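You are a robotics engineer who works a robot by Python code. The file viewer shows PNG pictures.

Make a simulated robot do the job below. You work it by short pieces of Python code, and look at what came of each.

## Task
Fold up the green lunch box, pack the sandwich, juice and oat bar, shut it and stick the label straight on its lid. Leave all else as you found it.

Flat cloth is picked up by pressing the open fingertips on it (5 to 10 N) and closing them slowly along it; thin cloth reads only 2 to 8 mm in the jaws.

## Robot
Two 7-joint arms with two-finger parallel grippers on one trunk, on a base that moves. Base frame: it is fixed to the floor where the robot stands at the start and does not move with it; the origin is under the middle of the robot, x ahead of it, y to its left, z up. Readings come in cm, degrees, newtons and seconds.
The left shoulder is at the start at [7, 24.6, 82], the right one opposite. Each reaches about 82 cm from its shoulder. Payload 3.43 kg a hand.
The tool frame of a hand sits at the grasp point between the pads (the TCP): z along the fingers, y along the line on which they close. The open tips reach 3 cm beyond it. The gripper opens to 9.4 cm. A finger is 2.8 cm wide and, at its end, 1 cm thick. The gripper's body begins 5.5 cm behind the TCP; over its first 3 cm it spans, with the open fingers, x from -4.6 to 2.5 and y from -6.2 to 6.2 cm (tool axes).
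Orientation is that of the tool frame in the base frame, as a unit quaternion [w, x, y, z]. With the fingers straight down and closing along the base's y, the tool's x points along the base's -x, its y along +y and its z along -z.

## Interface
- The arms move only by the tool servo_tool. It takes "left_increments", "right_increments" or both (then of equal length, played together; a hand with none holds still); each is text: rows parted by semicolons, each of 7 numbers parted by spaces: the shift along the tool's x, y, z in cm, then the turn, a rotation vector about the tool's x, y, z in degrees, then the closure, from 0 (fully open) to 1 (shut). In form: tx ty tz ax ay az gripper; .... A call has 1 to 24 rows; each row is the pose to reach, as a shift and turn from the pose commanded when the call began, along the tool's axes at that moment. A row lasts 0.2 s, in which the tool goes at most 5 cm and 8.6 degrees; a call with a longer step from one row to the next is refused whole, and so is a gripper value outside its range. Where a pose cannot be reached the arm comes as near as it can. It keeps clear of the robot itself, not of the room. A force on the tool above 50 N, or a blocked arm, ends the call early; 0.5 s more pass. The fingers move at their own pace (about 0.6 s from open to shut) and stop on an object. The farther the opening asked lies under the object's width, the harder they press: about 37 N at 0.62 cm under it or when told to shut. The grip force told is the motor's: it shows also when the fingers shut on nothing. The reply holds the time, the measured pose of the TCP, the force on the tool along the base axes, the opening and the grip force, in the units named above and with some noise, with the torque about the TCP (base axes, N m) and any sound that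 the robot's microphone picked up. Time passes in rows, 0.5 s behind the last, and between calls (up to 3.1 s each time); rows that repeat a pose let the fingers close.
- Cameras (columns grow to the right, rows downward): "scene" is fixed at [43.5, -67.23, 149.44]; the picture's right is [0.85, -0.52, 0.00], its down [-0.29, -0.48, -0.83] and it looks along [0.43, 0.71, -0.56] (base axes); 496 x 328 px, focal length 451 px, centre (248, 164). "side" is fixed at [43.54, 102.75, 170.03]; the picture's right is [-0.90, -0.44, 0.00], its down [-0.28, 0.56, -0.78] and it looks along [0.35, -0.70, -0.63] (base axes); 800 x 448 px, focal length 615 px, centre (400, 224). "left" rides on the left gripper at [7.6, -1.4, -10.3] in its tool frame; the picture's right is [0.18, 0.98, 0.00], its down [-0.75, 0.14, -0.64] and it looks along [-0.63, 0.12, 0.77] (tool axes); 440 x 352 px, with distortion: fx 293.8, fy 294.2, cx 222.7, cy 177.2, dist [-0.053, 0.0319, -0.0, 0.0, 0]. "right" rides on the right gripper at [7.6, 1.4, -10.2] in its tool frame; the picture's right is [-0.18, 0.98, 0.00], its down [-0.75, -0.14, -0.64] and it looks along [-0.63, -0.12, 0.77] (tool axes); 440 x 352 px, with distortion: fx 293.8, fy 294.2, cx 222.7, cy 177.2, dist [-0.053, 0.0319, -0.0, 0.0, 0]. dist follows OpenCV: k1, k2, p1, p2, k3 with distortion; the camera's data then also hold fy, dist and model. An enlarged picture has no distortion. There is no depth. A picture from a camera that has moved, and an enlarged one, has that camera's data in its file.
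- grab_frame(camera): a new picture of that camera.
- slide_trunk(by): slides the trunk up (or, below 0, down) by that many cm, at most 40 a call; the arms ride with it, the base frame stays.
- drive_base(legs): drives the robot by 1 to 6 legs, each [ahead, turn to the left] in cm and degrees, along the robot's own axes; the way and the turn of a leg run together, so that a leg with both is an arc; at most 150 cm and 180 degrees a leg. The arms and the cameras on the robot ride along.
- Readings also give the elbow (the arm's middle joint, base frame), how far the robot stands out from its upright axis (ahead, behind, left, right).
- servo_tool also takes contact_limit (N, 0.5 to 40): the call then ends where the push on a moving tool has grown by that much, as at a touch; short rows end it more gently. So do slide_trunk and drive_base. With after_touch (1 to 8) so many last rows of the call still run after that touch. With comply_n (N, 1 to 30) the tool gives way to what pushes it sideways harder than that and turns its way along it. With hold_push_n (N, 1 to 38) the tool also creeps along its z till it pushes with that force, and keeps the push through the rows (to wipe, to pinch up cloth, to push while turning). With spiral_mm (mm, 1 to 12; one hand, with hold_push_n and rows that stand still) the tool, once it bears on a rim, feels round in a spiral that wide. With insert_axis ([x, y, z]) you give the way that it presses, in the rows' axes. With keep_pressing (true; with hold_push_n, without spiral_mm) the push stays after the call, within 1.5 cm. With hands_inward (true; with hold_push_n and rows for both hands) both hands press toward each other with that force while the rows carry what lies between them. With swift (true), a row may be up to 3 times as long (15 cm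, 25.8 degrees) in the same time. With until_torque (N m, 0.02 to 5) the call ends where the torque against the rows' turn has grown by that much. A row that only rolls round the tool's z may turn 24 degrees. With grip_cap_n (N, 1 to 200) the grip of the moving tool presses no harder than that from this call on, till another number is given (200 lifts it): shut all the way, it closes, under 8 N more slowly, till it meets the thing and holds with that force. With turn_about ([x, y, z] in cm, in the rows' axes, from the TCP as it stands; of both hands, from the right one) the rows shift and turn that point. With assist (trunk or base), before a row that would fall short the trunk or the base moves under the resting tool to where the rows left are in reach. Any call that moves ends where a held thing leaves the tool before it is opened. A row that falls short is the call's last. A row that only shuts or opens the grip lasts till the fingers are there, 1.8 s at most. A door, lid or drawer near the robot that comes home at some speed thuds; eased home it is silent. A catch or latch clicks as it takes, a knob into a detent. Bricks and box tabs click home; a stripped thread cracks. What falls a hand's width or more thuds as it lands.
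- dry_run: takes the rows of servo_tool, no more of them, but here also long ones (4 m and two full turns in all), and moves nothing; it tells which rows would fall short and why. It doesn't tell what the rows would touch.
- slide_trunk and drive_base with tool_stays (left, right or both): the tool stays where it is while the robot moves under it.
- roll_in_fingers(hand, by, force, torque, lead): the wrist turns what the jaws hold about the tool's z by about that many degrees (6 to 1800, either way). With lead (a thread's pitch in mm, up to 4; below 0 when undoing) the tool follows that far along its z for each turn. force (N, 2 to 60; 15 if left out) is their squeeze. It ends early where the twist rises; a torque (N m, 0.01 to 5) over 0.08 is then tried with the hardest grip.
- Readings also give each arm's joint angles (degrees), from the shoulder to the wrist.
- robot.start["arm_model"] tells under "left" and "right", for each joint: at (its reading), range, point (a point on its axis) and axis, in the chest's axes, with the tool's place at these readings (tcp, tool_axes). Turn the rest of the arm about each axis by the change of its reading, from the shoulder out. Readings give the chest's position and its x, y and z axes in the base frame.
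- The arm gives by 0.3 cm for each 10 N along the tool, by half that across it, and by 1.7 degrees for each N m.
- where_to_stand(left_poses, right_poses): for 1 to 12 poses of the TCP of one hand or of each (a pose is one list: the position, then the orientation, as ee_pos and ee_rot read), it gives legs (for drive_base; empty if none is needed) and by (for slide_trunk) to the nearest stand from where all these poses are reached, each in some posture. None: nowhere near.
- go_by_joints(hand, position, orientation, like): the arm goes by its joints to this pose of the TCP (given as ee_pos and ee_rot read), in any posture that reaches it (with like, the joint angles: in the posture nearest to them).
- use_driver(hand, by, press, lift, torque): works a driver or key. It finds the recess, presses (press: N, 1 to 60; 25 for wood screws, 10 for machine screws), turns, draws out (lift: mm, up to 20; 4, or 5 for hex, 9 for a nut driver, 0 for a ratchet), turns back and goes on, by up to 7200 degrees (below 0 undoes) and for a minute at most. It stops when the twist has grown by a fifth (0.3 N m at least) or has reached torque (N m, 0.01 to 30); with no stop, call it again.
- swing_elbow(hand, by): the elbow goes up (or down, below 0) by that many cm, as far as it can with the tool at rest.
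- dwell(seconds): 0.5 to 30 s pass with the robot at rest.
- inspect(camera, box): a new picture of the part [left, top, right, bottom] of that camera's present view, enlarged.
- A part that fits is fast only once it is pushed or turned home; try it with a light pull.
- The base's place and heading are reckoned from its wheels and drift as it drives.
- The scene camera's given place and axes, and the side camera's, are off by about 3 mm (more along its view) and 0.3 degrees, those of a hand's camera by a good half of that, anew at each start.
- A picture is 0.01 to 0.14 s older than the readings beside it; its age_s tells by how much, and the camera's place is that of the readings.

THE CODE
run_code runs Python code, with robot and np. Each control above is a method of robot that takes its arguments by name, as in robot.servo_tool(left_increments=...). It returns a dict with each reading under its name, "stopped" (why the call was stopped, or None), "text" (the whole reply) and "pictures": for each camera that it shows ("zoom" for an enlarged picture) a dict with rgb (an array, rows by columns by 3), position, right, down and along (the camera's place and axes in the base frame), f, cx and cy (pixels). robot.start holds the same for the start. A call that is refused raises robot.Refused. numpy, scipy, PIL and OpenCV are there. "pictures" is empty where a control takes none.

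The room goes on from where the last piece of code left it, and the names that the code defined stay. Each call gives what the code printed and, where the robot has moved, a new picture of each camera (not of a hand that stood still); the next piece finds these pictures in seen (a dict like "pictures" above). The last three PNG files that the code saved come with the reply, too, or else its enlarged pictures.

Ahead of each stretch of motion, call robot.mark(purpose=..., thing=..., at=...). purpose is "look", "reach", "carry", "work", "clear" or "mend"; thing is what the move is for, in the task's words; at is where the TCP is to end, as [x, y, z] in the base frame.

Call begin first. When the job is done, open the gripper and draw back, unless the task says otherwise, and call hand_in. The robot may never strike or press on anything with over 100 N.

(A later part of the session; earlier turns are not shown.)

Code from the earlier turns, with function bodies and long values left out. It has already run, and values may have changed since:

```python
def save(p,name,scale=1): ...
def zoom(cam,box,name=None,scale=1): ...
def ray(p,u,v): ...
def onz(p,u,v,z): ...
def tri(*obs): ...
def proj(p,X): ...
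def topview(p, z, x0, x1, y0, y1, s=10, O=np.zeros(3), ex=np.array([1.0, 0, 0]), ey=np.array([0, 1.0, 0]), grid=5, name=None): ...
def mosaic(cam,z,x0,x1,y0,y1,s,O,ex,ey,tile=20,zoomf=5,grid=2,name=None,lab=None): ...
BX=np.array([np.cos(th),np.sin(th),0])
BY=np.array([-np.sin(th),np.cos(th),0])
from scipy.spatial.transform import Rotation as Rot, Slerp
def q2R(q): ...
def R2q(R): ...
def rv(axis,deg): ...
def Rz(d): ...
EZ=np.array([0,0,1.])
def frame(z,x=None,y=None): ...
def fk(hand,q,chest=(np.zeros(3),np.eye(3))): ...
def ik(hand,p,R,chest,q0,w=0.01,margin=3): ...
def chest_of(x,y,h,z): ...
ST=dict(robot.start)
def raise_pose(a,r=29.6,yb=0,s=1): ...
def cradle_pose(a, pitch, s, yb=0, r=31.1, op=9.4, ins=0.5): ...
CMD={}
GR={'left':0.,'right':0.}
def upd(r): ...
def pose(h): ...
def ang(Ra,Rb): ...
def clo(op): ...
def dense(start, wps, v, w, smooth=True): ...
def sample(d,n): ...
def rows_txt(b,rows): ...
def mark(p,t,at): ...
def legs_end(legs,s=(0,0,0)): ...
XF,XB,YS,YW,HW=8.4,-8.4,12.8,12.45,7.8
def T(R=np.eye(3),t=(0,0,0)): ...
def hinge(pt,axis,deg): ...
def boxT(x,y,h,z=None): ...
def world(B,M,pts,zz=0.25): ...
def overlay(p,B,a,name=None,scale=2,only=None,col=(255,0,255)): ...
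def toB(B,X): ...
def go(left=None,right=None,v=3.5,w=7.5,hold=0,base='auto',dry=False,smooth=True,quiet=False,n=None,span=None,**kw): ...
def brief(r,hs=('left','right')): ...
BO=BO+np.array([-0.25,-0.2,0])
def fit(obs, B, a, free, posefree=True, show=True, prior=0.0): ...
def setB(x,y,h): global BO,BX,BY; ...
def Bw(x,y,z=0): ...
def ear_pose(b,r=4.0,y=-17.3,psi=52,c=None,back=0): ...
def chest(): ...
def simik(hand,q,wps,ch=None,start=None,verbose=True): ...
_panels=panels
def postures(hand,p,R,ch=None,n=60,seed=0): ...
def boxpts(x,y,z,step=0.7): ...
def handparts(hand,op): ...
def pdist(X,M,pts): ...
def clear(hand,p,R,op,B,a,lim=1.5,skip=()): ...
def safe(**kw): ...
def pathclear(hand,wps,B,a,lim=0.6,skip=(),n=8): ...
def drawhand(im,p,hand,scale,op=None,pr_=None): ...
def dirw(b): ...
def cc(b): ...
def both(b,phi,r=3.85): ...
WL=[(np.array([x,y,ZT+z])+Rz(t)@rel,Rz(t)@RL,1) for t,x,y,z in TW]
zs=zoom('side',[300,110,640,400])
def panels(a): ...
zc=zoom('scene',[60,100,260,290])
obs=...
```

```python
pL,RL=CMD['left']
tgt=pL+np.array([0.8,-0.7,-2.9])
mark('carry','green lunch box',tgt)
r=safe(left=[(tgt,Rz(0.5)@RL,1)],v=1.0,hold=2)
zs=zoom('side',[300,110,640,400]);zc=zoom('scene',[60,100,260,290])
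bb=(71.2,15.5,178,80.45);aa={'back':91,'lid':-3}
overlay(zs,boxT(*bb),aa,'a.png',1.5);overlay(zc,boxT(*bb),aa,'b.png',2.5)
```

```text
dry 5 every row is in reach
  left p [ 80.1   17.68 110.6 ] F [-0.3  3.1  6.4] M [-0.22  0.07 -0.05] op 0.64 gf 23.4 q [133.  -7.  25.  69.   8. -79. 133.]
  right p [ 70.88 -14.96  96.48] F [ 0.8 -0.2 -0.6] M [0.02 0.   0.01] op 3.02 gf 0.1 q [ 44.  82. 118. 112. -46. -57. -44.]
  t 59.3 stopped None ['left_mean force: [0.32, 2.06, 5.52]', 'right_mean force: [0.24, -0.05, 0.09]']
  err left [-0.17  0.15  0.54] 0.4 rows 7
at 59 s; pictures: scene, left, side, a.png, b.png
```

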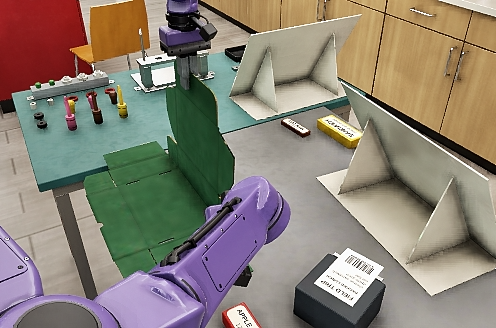

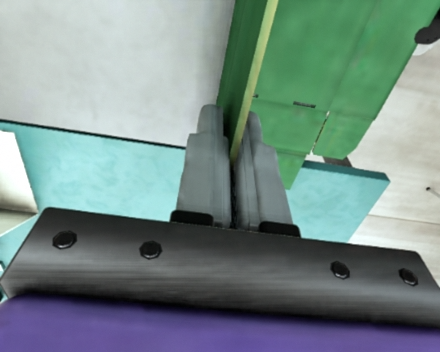

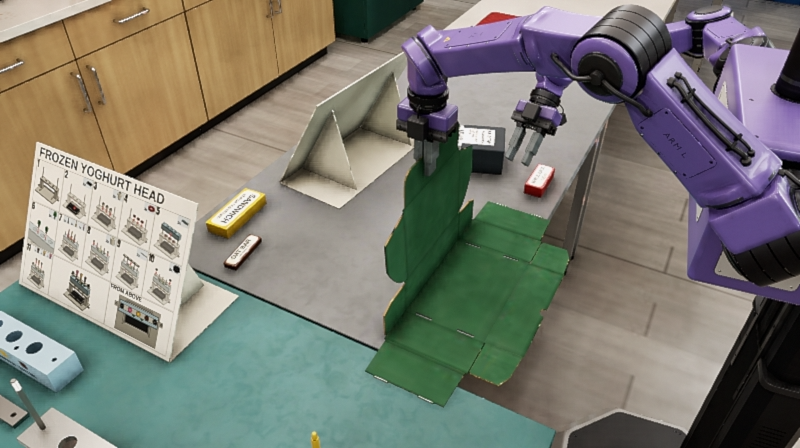

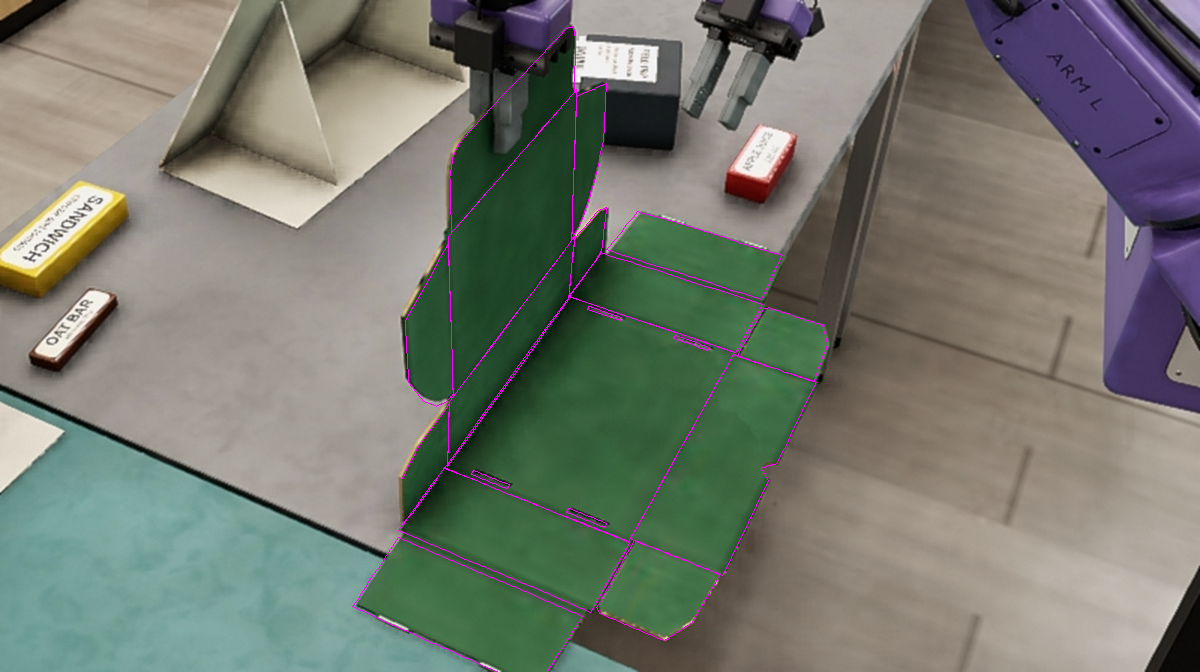

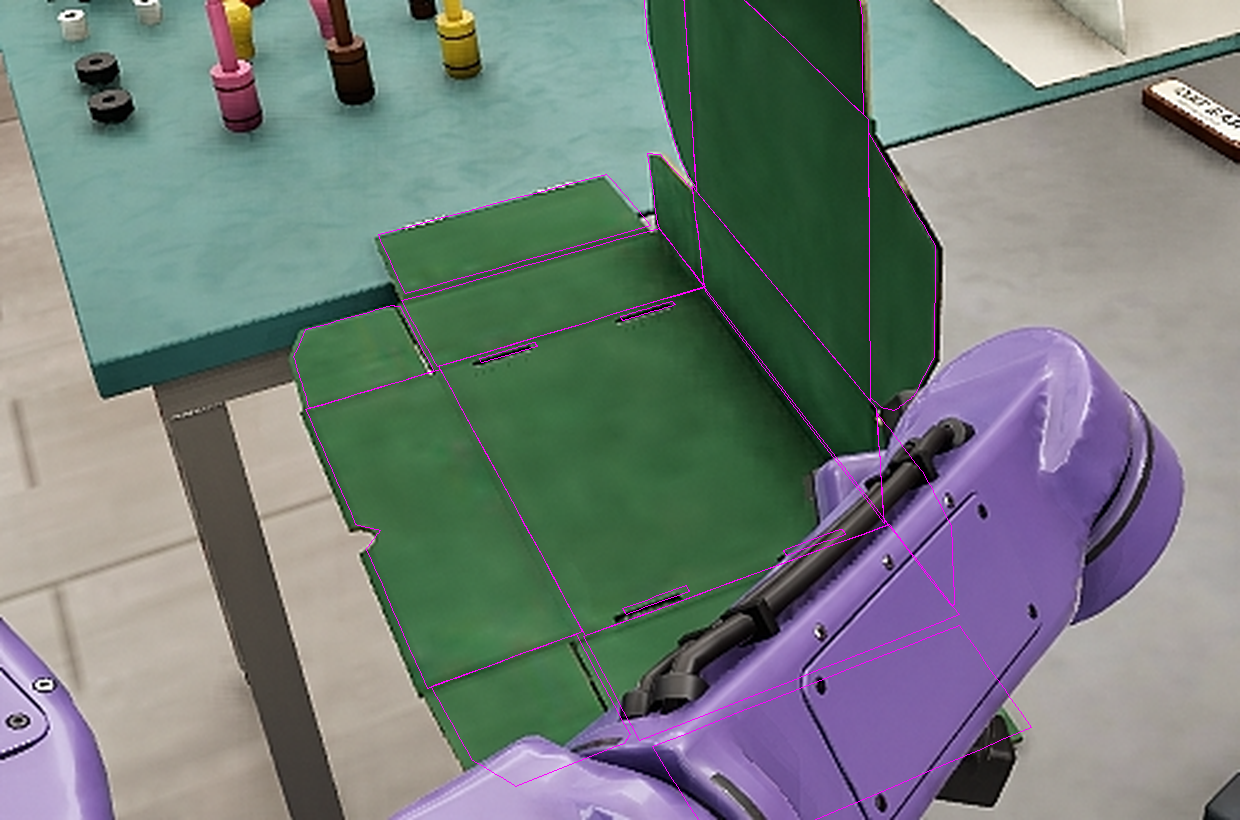

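```python
bb=(71.05,15.4,178.0,80.45)
setB(bb[0]-.25,bb[1]-.2,bb[2]);Bc=boxT(BO[0],BO[1],bb[2])
overlay(seen['left'],Bc,aa,'a.png',2)
def bear(s,e,psi,cam,b=88,L=4.6,r=4.4,back=0):
    u=dirw(b);n=rv(BY,b)@EZ;er=np.radians(e);ps=np.radians(psi)
    d=s*BY*np.cos(er)+n*np.sin(er)
    tip=Bw(XB,s*YW,0.15)+u*r+d*L
    z=-np.cos(ps)*d-np.sin(ps)*u;x=(np.sin(ps)*d-np.cos(ps)*u)*cam
    return tip-z*(3+back),frame(z,x=x)
for hand,s in(('right',1),('left',-1)):
    for cam,psi in((1,47),(-1,38)):
        print(hand,'cam',cam,psi)
        for e in (0,40,90,116):
            print('  ',e,clear(hand,*bear(s,e,psi,cam),3 if e==0 else 0.6,Bc,{'back':88,'lid':-3,'ebP':e,'ebM':e},lim=1.2,skip=('ebP','ebM')))
        q0=ST[hand+'_joint angles'];p0,R0_=pose(hand);pp,Rp=bear(s,0,psi,cam,back=5)
        mid=[]
        if (hand=='left')==(cam==1):
            mid=[((p0+pp)/2+5*EZ,frame(R0_[:,2]+Rp[:,2],x=BX))]
        q=simik(hand,q0,mid+[(pp,Rp),bear(s,0,psi,cam)],verbose=False);print('   grasp',q.round())
        simik(hand,q,[bear(s,e,psi,cam) for e in (30,60,90,116)])
```

```text
right cam 1 47
   0 []
   40 []
   90 []
   116 []
   grasp [ 49.  47. 113.  82. -57. -66. -49.]
    [ 49.  48. 113.  83. -57. -65. -48.] [ 51. -35. 109.]
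    [ 47.  57. 107. 101. -86. -42. -15.] [ 49. -38. 110.]
    [  39.   56.  110.  113. -128.  -47.   39.] [ 47. -38. 109.]
    [  31.   46.  115.  117. -145.  -72.   77.] [ 47. -35. 104.]
    [  27.   30.  118.  112. -150. -100.  102.] [ 47. -28.  99.]
    [  23.   12.  124.  100. -153. -121.  121.] [ 46. -19.  97.]
    [  23.    8.  126.   96. -155. -125.  125.] [ 46. -17.  96.]
   worst 0.0 margin 9
right cam -1 38
   0 []
   40 []
   90 []
   116 []
   grasp [ 58.  50.  95.  78. -34. -56. 111.]
    [ 58.  50.  95.  80. -34. -54. 111.] [ 52. -36. 112.]
    [ 65.  60.  80. 101. -63. -19. 137.] [ 50. -39. 115.]
    [  -4.   35.  147.  115. -128.  -52.  172.] [ 35. -32.  98.]
    [ -26.  -12.  147.  127. -163.  -62.  172.] [ 22. -11.  96.]
    [ -45.  -23.  147.  126. -164.  -50.  172.] [ 15.  -6. 102.]
    [ -66.  -23.  147.  127. -164.  -37.  172.] [  9.  -6. 109.]
    [ -66.  -23.  147.  126. -164.  -34.  170.] [  9.  -6. 109.]
   worst 35.54 margin 0
left cam 1 47
   0 []
   40 []
   90 []
   116 []
   grasp [ 75.  34.  74.  48. -13. -81. -80.]
    [ 75.  35.  74.  50. -13. -80. -79.] [ 50.  49. 115.]
    [ 81.  50.  67.  79. -27. -46. -67.] [ 46.  54. 118.]
    [ 98.  52.  44.  98. -49. -12. -40.] [ 45.  55. 123.]
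    [117.  22.  13. 110. -31.  27. -31.] [ 52.  45. 132.]
    [119.   2.  12. 114.  -0.  42. -30.] [ 54.  35. 134.]
    [119. -12.  16. 108.  36.  45. -34.] [ 54.  28. 133.]
    [118. -14.  17. 106.  44.  46. -36.] [ 54.  27. 133.]
   worst 0.0 margin 9
left cam -1 38
   0 []
   40 []
   90 []
   116 []
   grasp [ 81.  26.  43.  37.  31. -88.  86.]
    [ 82.  27.  42.  40.  30. -86.  85.] [ 53.  46. 116.]
    [ 95.  42.  37.  76.  24. -46.  75.] [ 49.  52. 122.]
    [ 95.  54.  42.  97.  24. -10.  63.] [ 44.  56. 122.]
    [ 69.  61.  73. 111.   4.  28.  63.] [ 40.  57. 116.]
    [ 63.  53.  78. 115. -14.  64.  73.] [ 43.  55. 113.]
    [ 63.  38.  78. 109. -21.  96.  75.] [ 48.  49. 111.]
    [ 64.  34.  78. 106. -21. 103.  76.] [ 49.  48. 110.]
   worst 0.0 margin 29
at 59 s; pictures: a.png
```

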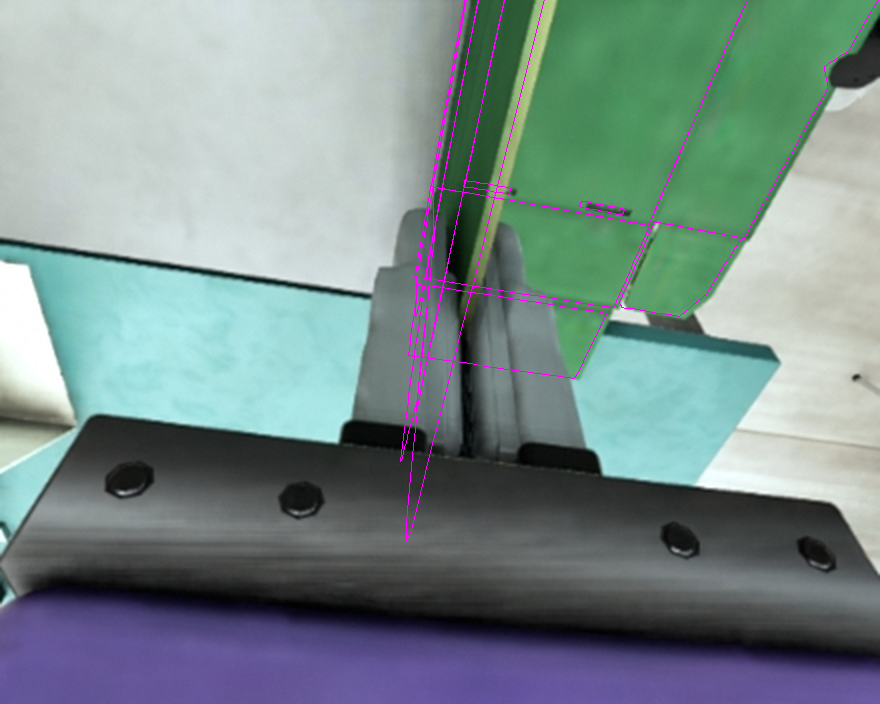

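```python
OP=3.4
pL,RL=CMD['left'];pR,RR=pose('right');CMD.pop('right',None)
gL=bear(-1,0,38,-1,b=90);gR=bear(1,0,47,1,b=90)
ppL=bear(-1,0,38,-1,b=90,back=5);ppR=bear(1,0,47,1,b=90,back=5)
sl=Slerp([0,1],Rot.from_matrix([RL,gL[1]]))
WL=[(pL+0.8*EZ-1*BY,RL,clo(OP)),(Bw(XB-0.6,-16,30.5),sl(0.2).as_matrix(),clo(OP)),(Bw(XB-0.2,-25.5,21),sl(0.75).as_matrix(),clo(OP)),ppL+(clo(OP),),gL+(clo(OP),)]
WR=[ppR+(clo(OP),),gR+(clo(OP),)]
print('L');pathclear('left',WL,Bc,aa,lim=0.9,n=20);print('R');pathclear('right',WR,Bc,aa,lim=0.9,n=10)
go(left=WL,right=WR,dry=True)
```

```text
L
R
dry 15 every row is in reach
at 59 s; pictures: scene, side
```

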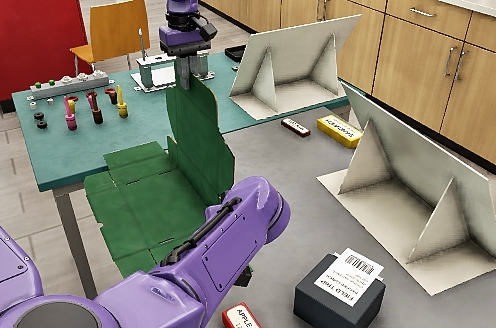

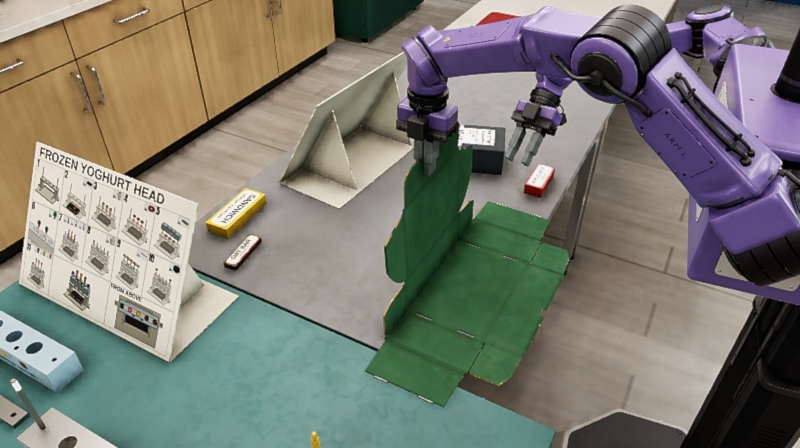

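```python
def go(left=None,right=None,v=3.5,w=7.5,hold=0,base='auto',dry=False,smooth=True,quiet=False,n=None,span=None,g0=None,g1=None,**kw):
    W={h:x for h,x in(('left',left),('right',right)) if x is not None}
    B={};D={};span=span or {};G0={h:(g0 or {}).get(h,GR[h]) for h in W}
    for h in W:
        m=pose(h);b=m
        if h in CMD and (base=='cmd' or (base=='auto' and np.linalg.norm(CMD[h][0]-m[0])<0.8 and ang(CMD[h][1],m[1])<3)): b=CMD[h]
        B[h]=b;D[h]=dense((b[0],b[1],G0[h]),W[h],v,w,smooth)
    def need(h):
        m=max(1,int(np.ceil(D[h][0][-1]-1e-6)));m+=(m>=3);a,b=span.get(h,(0,1));return m if (a,b)==(0,1) else int(np.ceil((m+1)/(b-a)))
    N=max(need(h) for h in W)
    if n: N=max(N,n)
    RW={}
    for h in W:
        a,b=span.get(h,(0,1));i,j=int(round(a*N)),int(round(b*N))
        s=sample(D[h],j-i);RW[h]=[(B[h][0],B[h][1],G0[h])]*(i+(1 if g0 else 0))+s+[s[-1]]*(N-j)
        if g1: RW[h].append((s[-1][0],s[-1][1],g1.get(h,s[-1][2])))
        RW[h]+=[RW[h][-1]]*hold
    N=len(RW[h])
    if dry:
        idx=np.unique(np.linspace(0,N-1,min(N,24)).round().astype(int))
        r=robot.dry_run(**{h+'_increments':rows_txt(B[h],[RW[h][i] for i in idx]) for h in W});print('dry',N,r['text']);return r
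    k=int(np.ceil(N/24));edges=np.linspace(0,N,k+1).round().astype(int)
    for a,b_ in zip(edges[:-1],edges[1:]):
        r=upd(robot.servo_tool(**{h+'_increments':rows_txt(B[h],RW[h][a:b_]) for h in W},**kw))
        short='out of reach' in r['text']
        if r['stopped'] or short or 'hold_push_n' in kw or 'comply_n' in kw:
            for h in W:
                CMD.pop(h,None)
                GR[h]=RW[h][b_-1][2]
                if r['stopped']:
                    import re
                    m=re.search(r'row (\d+)',r['stopped'])
                    if m: GR[h]=RW[h][min(a+int(m.group(1))-1,N-1)][2]
            if r['stopped'] or short: break
            for h in W: B[h]=pose(h)
        else:
            for h in W:
                B[h]=CMD[h]=RW[h][b_-1][:2];GR[h]=RW[h][b_-1][2]
    if not quiet or r['stopped']:
        brief(r)
        for h in W: print('  err',h,pose(h)[0]-RW[h][-1][0],round(ang(pose(h)[1],RW[h][-1][1]),1),'rows',N)
    return r
def safe(**kw):
    k={a:b for a,b in kw.items() if a in('left','right','v','w','span','base','smooth','n','g0','g1')}
    r=go(dry=True,**k)
    if 'every row is in reach' not in r['text']: print('NOT RUN');return None
    return go(**kw)
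def wristpic(hand,B,a,name,scale=2,only=None):
    p=robot.grab_frame(camera=hand)['pictures'][hand];im=overlay(p,B,a,None,scale,only);drawhand(im,p,hand,scale);im.save(name);return p
mark('reach','green lunch box back ears',gL[0])
r=safe(left=WL,right=WR,g0={'left':clo(OP)},v=3,w=7,span={'right':(0.3,1)})
pl=wristpic('left',Bc,aa,'a.png');pr=wristpic('right',Bc,aa,'b.png')
```

```text
dry 17 every row is in reach
  left p [79.83 34.3  86.53] F [-0.8  0.1 -0.1] M [-0.03 -0.01 -0.03] op 3.35 gf 0.6 q [ 84.  27.  38.  42.  33. -84.  80.]
  right p [78.66 -4.25 86.69] F [-0.2  0.  -0.3] M [0.02 0.01 0.01] op 3.43 gf 0.2 q [ 49.  49. 112.  84. -58. -62. -50.]
  t 64.2 stopped None []
  err left [-0.04 -0.01  0.13] 0.1 rows 17
  err right [ 0.13 -0.07 -0.05] 0.1 rows 17
at 64 s; pictures: scene, right, left, side, a.png, b.png
```

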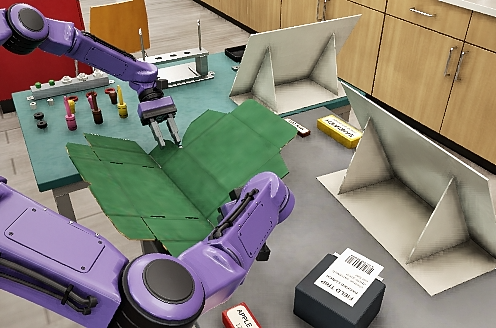

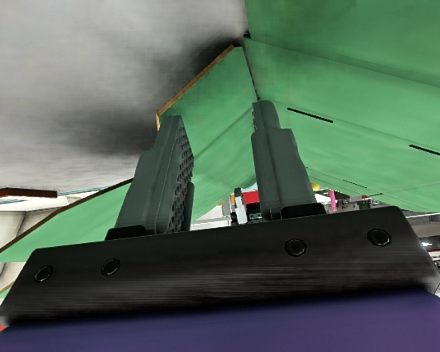

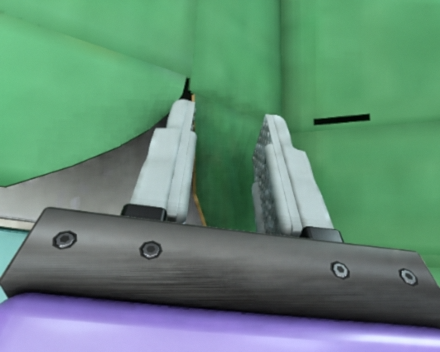

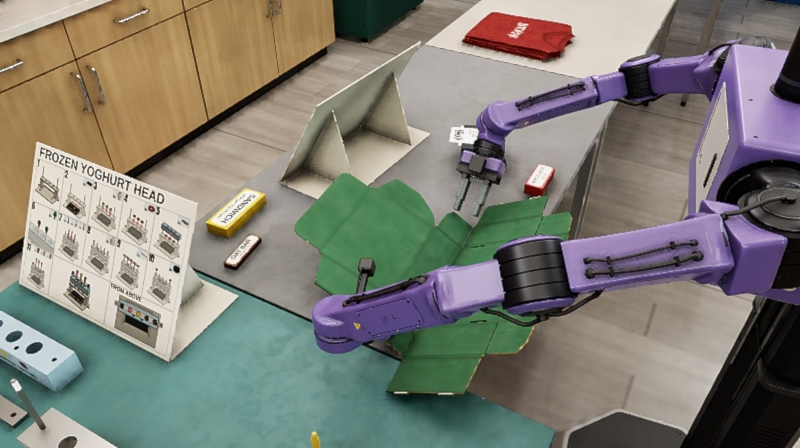

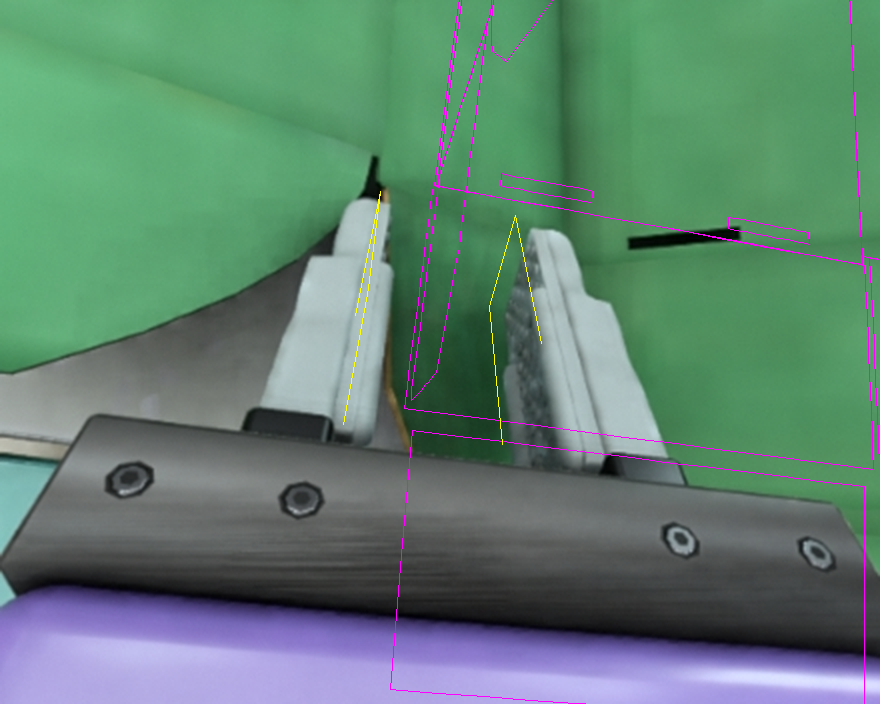

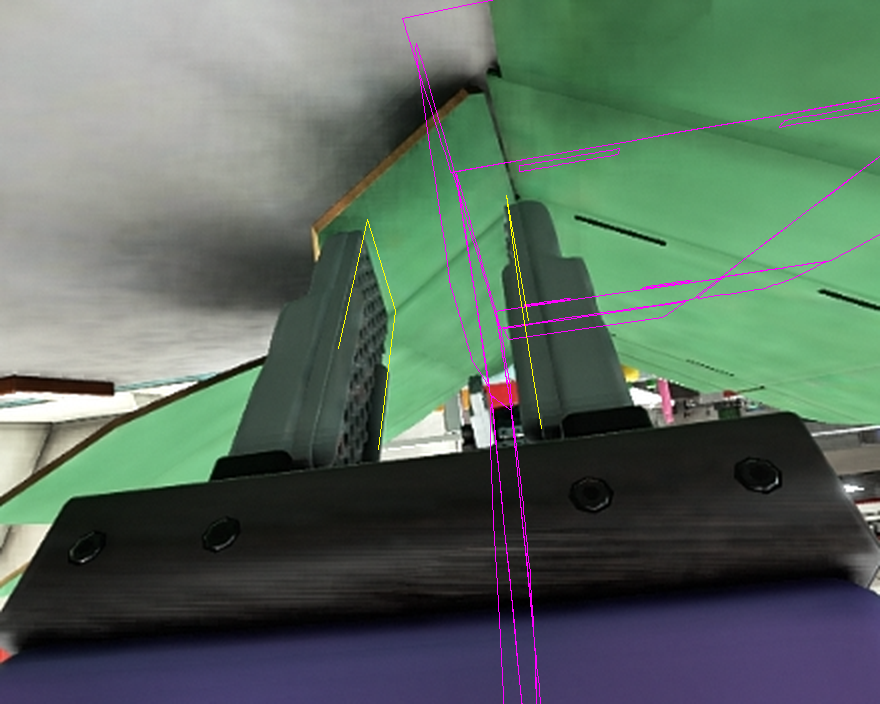

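```python
zs=zoom('side',[270,150,610,420]);save(zs,'a.png',1.5)
zc=zoom('scene',[50,80,320,280]);save(zc,'b.png',2.5)
print(ST['text'])
```

```text
time: 64.2
left_ee_pos: [79.83, 34.3, 86.53]
left_ee_rot: [-0.315, -0.624, 0.647, -0.305]
left_force: [-0.8, 0.1, -0.1]
left_moment: [-0.03, -0.01, -0.03]
left_opening: 3.35
left_finger_force: 0.6
left_joint angles: [83.9, 26.7, 38.4, 42.2, 33.1, -83.9, 80.5]
left_elbow: [52.62, 46.03, 117.23]
right_ee_pos: [78.66, -4.25, 86.69]
right_ee_rot: [0.263, -0.647, 0.669, 0.254]
right_force: [-0.2, 0.0, -0.3]
right_moment: [0.02, 0.01, 0.01]
right_opening: 3.43
right_finger_force: 0.2
right_joint angles: [49.2, 48.7, 111.5, 83.8, -57.9, -62.5, -50.4]
right_elbow: [50.98, -34.94, 109.34]
left joints allow a turn about the tool's z of: [270.0, -90.0]
right joints allow a turn about the tool's z of: [290.0, -130.0]
trunk travel left (down, up): [-80.4, 3.6]
robot x, y, heading: [23.14, 6.99, 5.7]
stands out: [65.7, 27.2, 43.8, 52.0]
chest position: [23.26, 6.89, 122.24]
chest axes: [[0.9953, 0.0968, -0.0003], [-0.0968, 0.9953, -0.0002], [0.0003, 0.0003, 1.0]]
at 64 s; pictures: a.png, b.png
```

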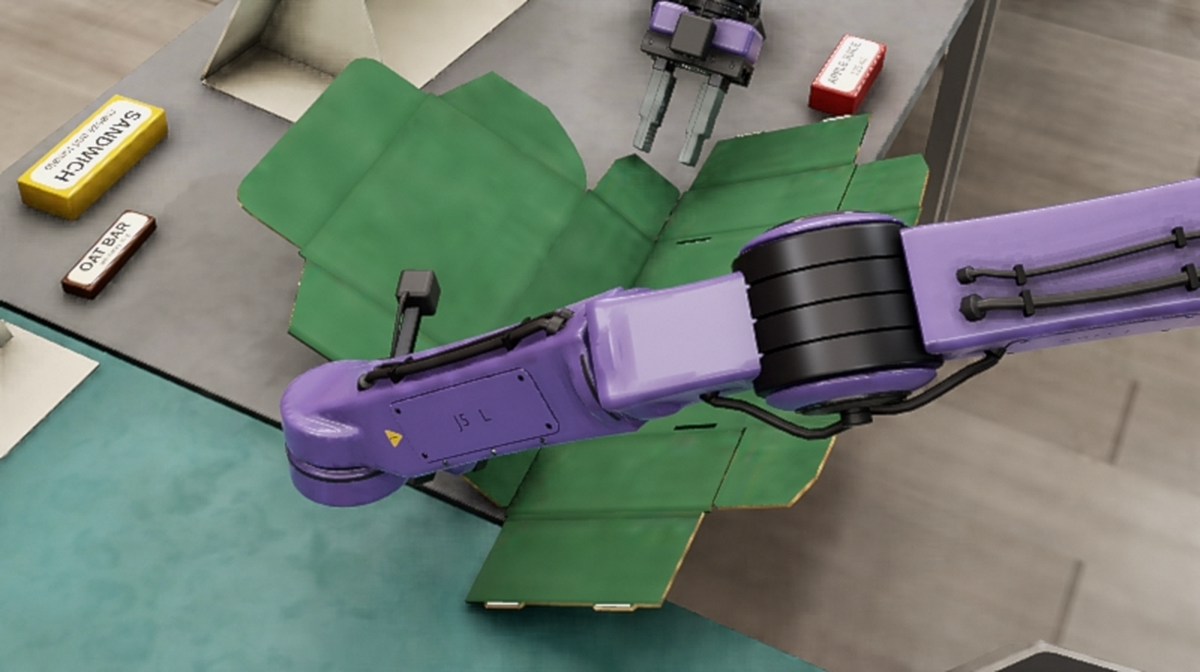

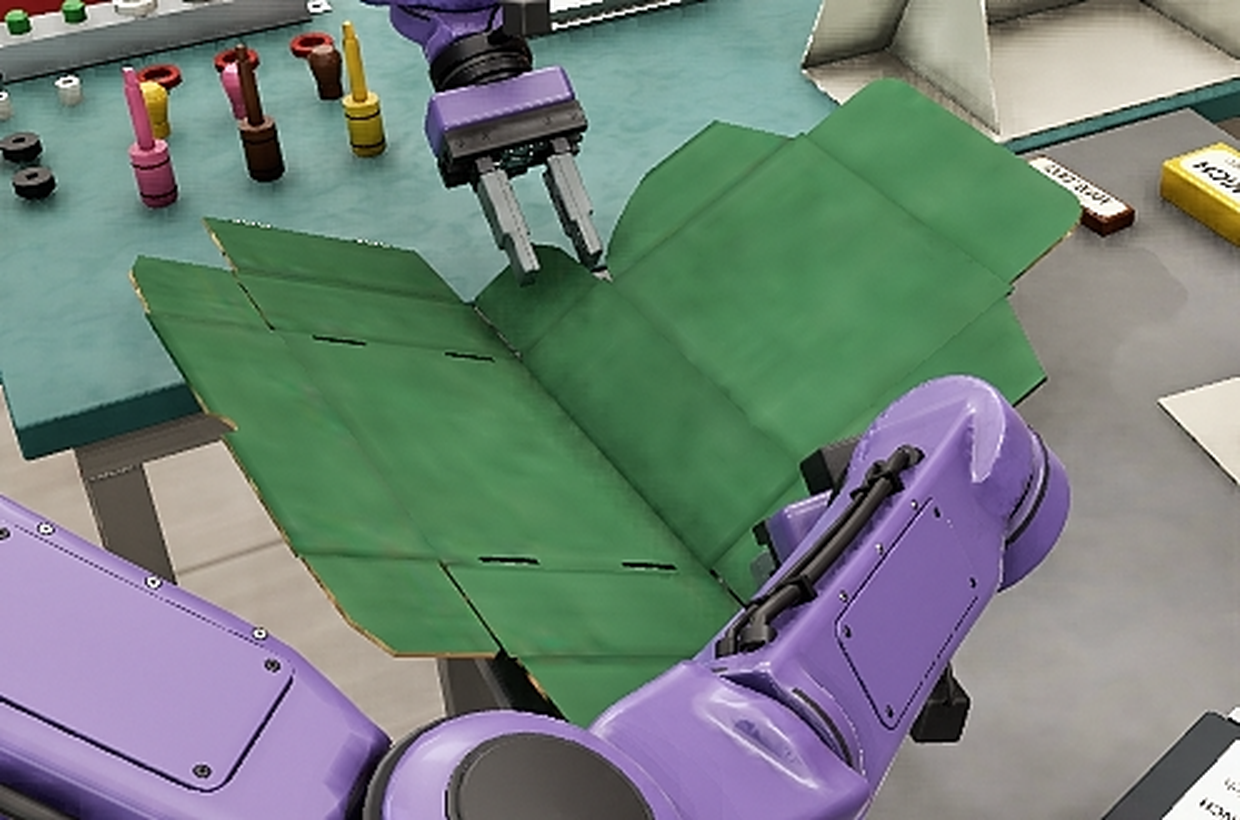

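```python
def panels(a):
    P=_panels(a)
    Mp=T(t=(0,0,a.get('dz',0)))@hinge((XF,0,0),(0,1,0),a.get('pitch',0))@hinge((XB,0,0.1),(0,-1,0),a.get('tip',0))@hinge((0,0,0),(1,0,0),a.get('roll',0))
    return {k:(Mp@M,x) for k,(M,x) in P.items()}
obs=[(zs,'base',(-4.4,12.1),(693,241),1.5),(zs,'base',(4.4,-12.1),(695,427),1.5),(zs,'iM',(-7.8,-28.85),(468,601),1.5),(zs,'iM',(7.8,-28.85),(662,603),1.5),(zs,'iP',(-7.8,28.85),(717,141),1.5),(zs,'iP',(7.8,28.85),(868,115),1.5),
(zs,'ebP',(-14.35,20.4),(635,154),1.5),(zs,'duP',(-29.4,18.55),(493,72),1.5),(zs,'duM',(-29.4,-18.55),(289,332),1.5),(zs,'lid',(-16.15,11.75),(588,190),1.5),(zs,'tuck',(-39.1,10.6),(372,59),1.5),(zs,'tuck',(-39.1,-10.6),(238,196),1.5),
(zc,'base',(-4.4,-12.1),(469,356),2.5),(zc,'base',(4.4,-12.1),(339,341),2.5),(zc,'base',(4.4,12.1),(509,560),2.5),(zc,'base',(-4.4,12.1),(649,566),2.5),(zc,'iM',(-7.8,-28.85),(415,251),2.5),(zc,'iM',(7.8,-28.85),(206,218),2.5),
(zc,'duM',(-29.4,-18.55),(715,121),2.5),(zc,'duP',(-29.4,18.55),(1045,378),2.5),(zc,'lid',(-16.15,-11.75),(611,279),2.5),(zc,'efP',(14.4,20.4),(392,654),2.5),(zc,'tuck',(-39.1,-10.6),(880,80),2.5)]
b2,a2=fit(obs,(71,15,175,80.45),{'tip':30,'dz':0,'roll':0,'back':88,'lid':-5,'tuck':0,'front':0},['tip','dz','roll','back','lid','tuck','front'])
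overlay(zc,boxT(*b2),a2,'a.png',2.5)
B2=boxT(b2[0]-.25,b2[1]-.2,b2[2])
for h in('left','right'): print(h,clear(h,*pose(h),3.4,B2,a2,lim=2.5))
wristpic('left',B2,a2,'b.png');wristpic('right',B2,a2,'c.png')
```

```text
pose [ 67.62  17.1  182.76  80.45] {'tip': 28.2, 'dz': -0.0, 'roll': -0.3, 'back': 62.5, 'lid': -11.4, 'tuck': 4.8, 'front': -1.8} res [0.18 0.15 0.17 0.14 0.16 0.34 0.31 0.05 0.04 0.3  0.59 0.04 0.09 0.23 0.17 0.1  0.08 0.25 0.07 0.08 0.23 0.25 0.23]
left [('f+', 'ebM', 0.9), ('f-', 'back', 1.5), ('f-', 'lid', 1.8), ('f-', 'ebM', 0.2), ('f-', 'duM', 0.0)]
right [('f-', 'ebP', 0.4)]
at 64 s; pictures: a.png, b.png, c.png
```

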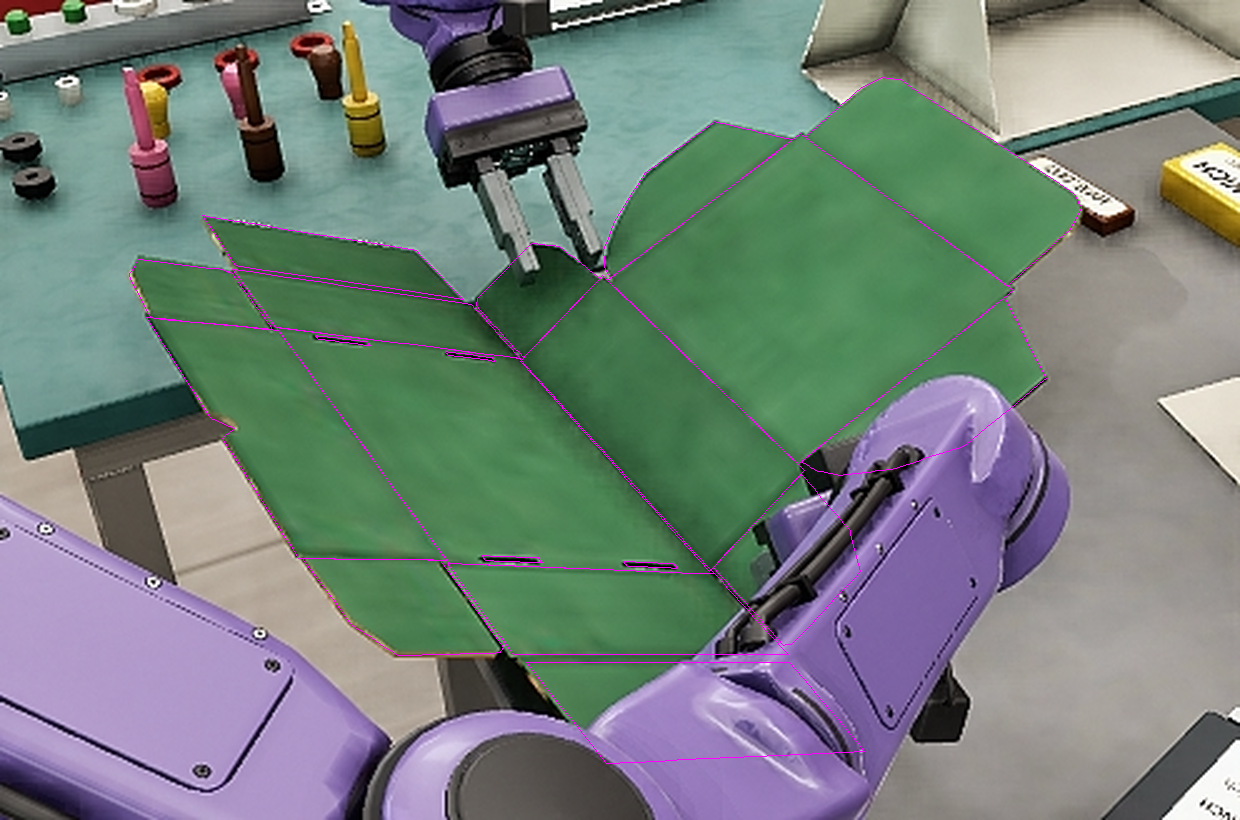

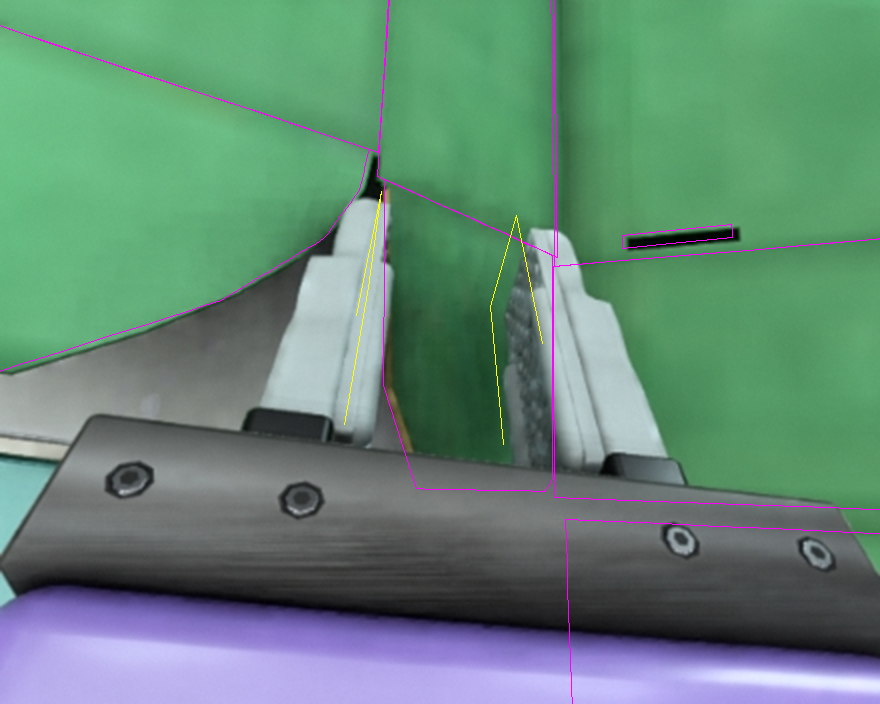

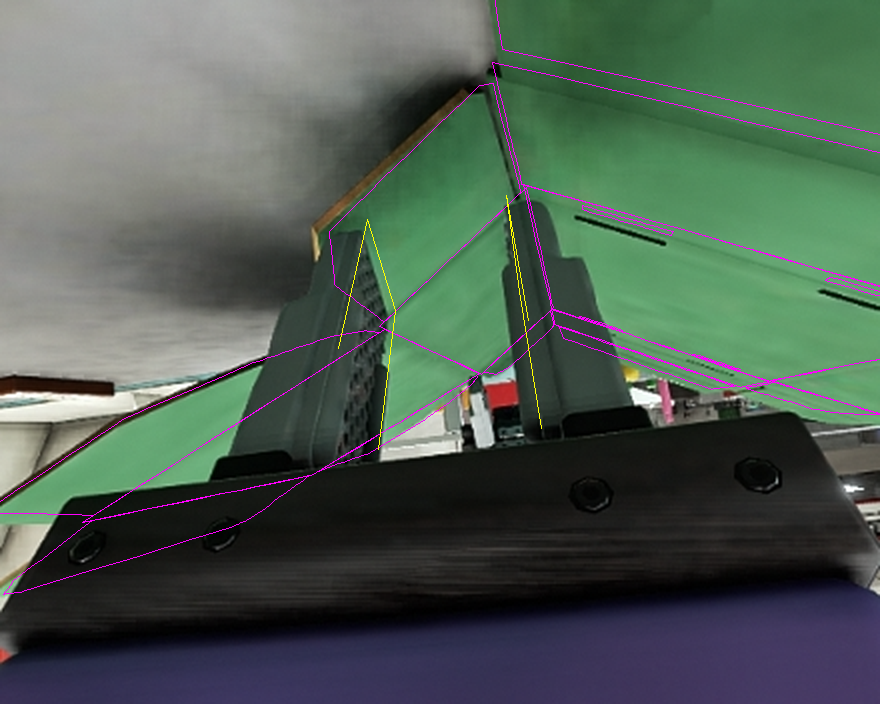

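```python
setB(b2[0]-.25,b2[1]-.2,b2[2])
pL,RL=CMD['left'];pR,RR=CMD['right']
ppL=bear(-1,0,42,-1,b=70,back=7.5);ppR=bear(1,0,47,1,b=70,back=7.5)
print(ppL[0],ppR[0])
WL=[(pL-2*RL[:,2]+1.2*EZ,RL,clo(4)),ppL+(clo(4),)]
WR=[(pR-3.5*RR[:,2],RR,clo(4)),ppR+(clo(4),)]
mark('mend','green lunch box',ppL[0])
r=safe(left=WL,right=WR,v=1.2,w=4,span={'left':(0.25,1),'right':(0,0.7)},hold=3)
zs=zoom('side',[270,130,610,420]);save(zs,'a.png',1.5)
zc=zoom('scene',[50,60,320,280]);save(zc,'b.png',2.5)
```

```text
[78.47 42.32 90.89] [81.06 -6.68 91.5 ]
dry 16 every row is in reach
  left p [78.44 42.27 91.1 ] F [-1.2 -0.7  0. ] M [ 0.02  0.02 -0.01] op 3.97 gf 0.1 q [  76.   22.   42.   13.   44. -123.  119.]
  right p [81.06 -6.84 91.38] F [-0.2 -0.5  0.2] M [ 0.01  0.04 -0.02] op 3.96 gf 0.0 q [ 61.  39. 109.  61. -32. -97. -38.]
  t 68.3 stopped None ['left_mean force: [-0.3, 0.43, 0.25]', 'right_mean force: [-0.02, -0.19, 0.1]']
  err left [-0.03 -0.05  0.21] 0.2 rows 19
  err right [ 0.   -0.16 -0.12] 0.4 rows 19
at 68 s; pictures: scene, right, left, side, a.png, b.png
```

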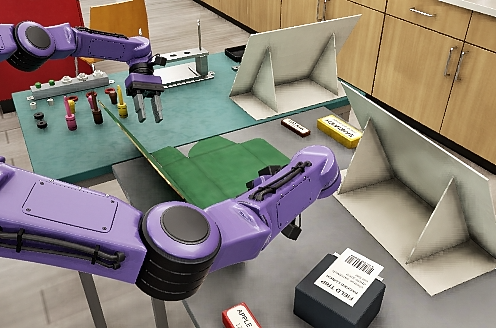

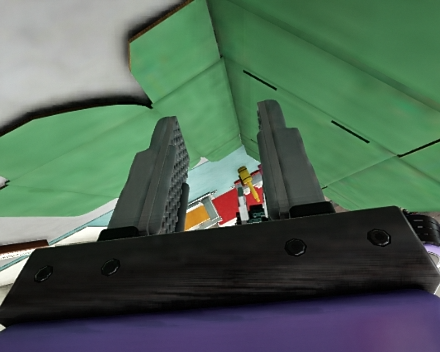

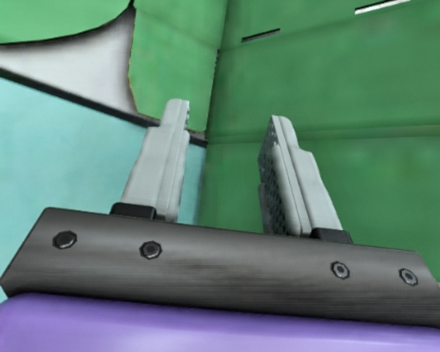

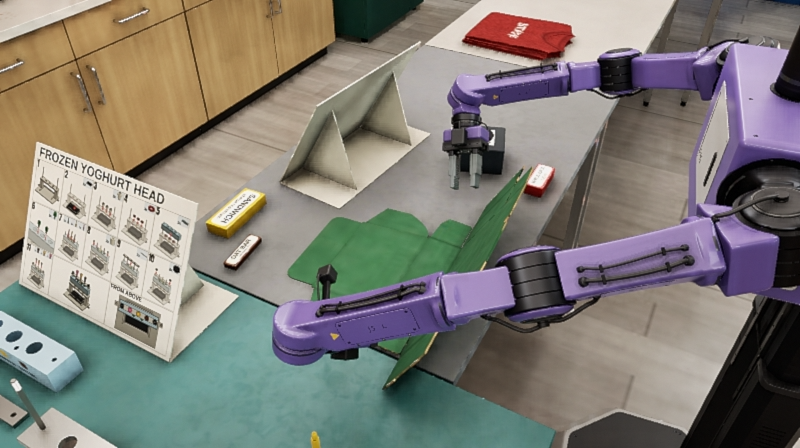

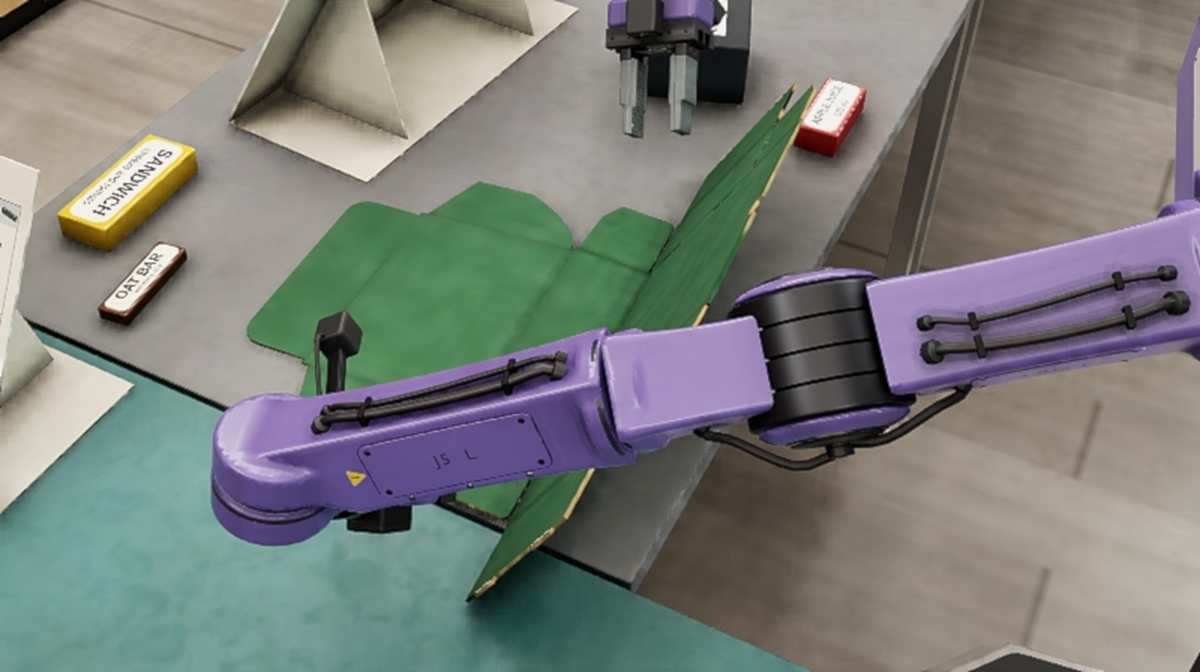

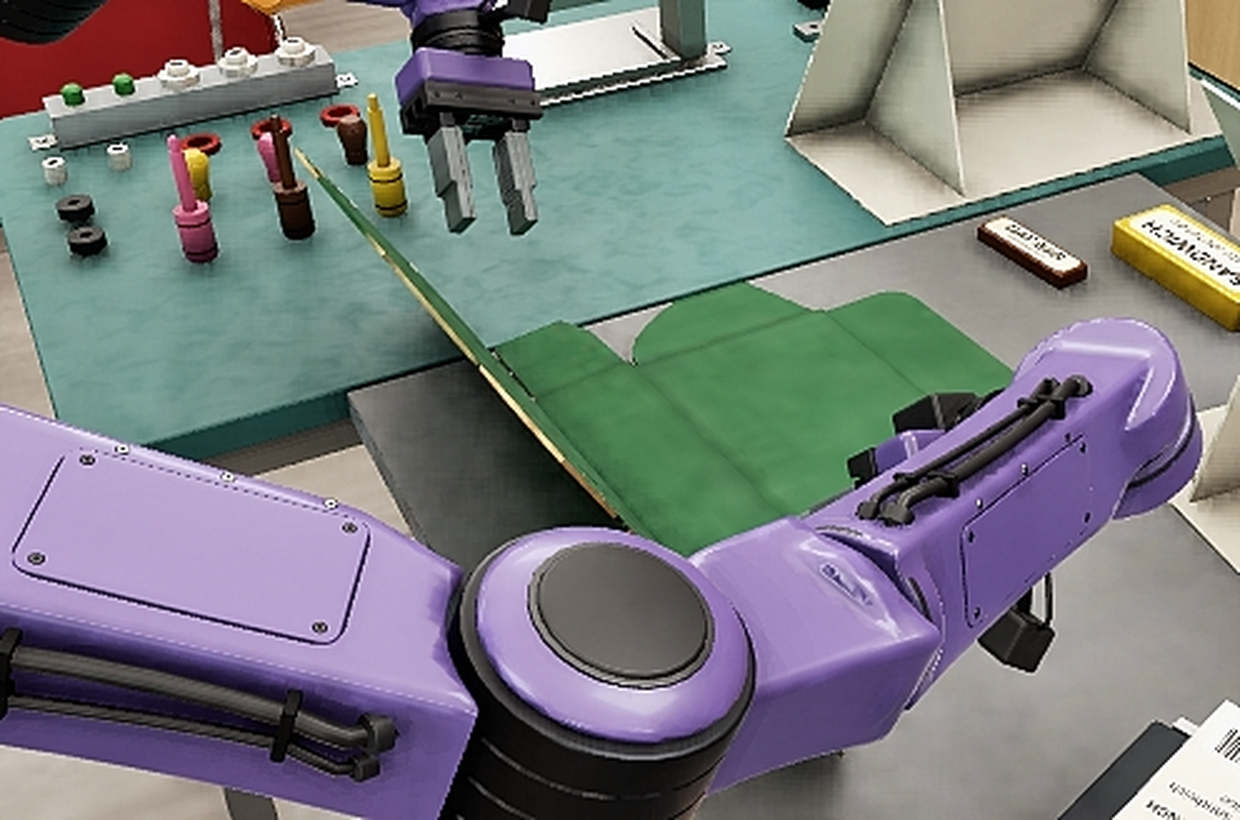

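```python
obs=[(zs,'iM',(-7.8,-28.85),(468,599),1.5),(zs,'iP',(7.8,28.85),(792,86),1.5),(zs,'efP',(14.4,20.4),(813,86),1.5),
(zs,'ebP',(-14.35,20.4),(623,207),1.5),(zs,'duP',(-29.4,18.55),(478,182),1.5),(zs,'lid',(-16.15,11.75),(574,248),1.5),(zs,'tuck',(-39.1,10.6),(358,203),1.5),(zs,'tuck',(-39.1,-10.6),(248,332),1.5),(zs,'base',(-8.4,12.8),(649,272),1.5),
(zc,'duM',(-29.4,-18.55),(749,281),2.5),(zc,'lid',(-16.15,-11.75),(635,363),2.5),(zc,'ebM',(-14.35,-20.4),(558,320),2.5),(zc,'tuck',(-39.1,-10.6),(893,293),2.5),(zc,'efM',(14.4,-20.4),(298,150),2.5),(zc,'base',(-8.4,-12.8),(537,402),2.5)]
b2,a2=fit(obs,(67.6,17,182,80.45),{'tip':55,'back':60,'lid':-5,'tuck':0,'front':0},['tip','back','lid','tuck','front'])
overlay(zs,boxT(*b2),a2,'a.png',1.5)
B2=boxT(b2[0]-.25,b2[1]-.2,b2[2])
wristpic('left',B2,a2,'b.png');wristpic('right',B2,a2,'c.png')
```

```text
pose [ 67.95  17.16 182.24  80.45] {'tip': 60.6, 'back': 67.6, 'lid': -10.4, 'tuck': 3.9, 'front': -0.1} res [0.33 0.56 0.26 0.28 0.05 0.13 0.06 0.36 0.17 0.5  0.05 0.27 0.46 0.06 0.24]
at 68 s; pictures: a.png, b.png, c.png
```

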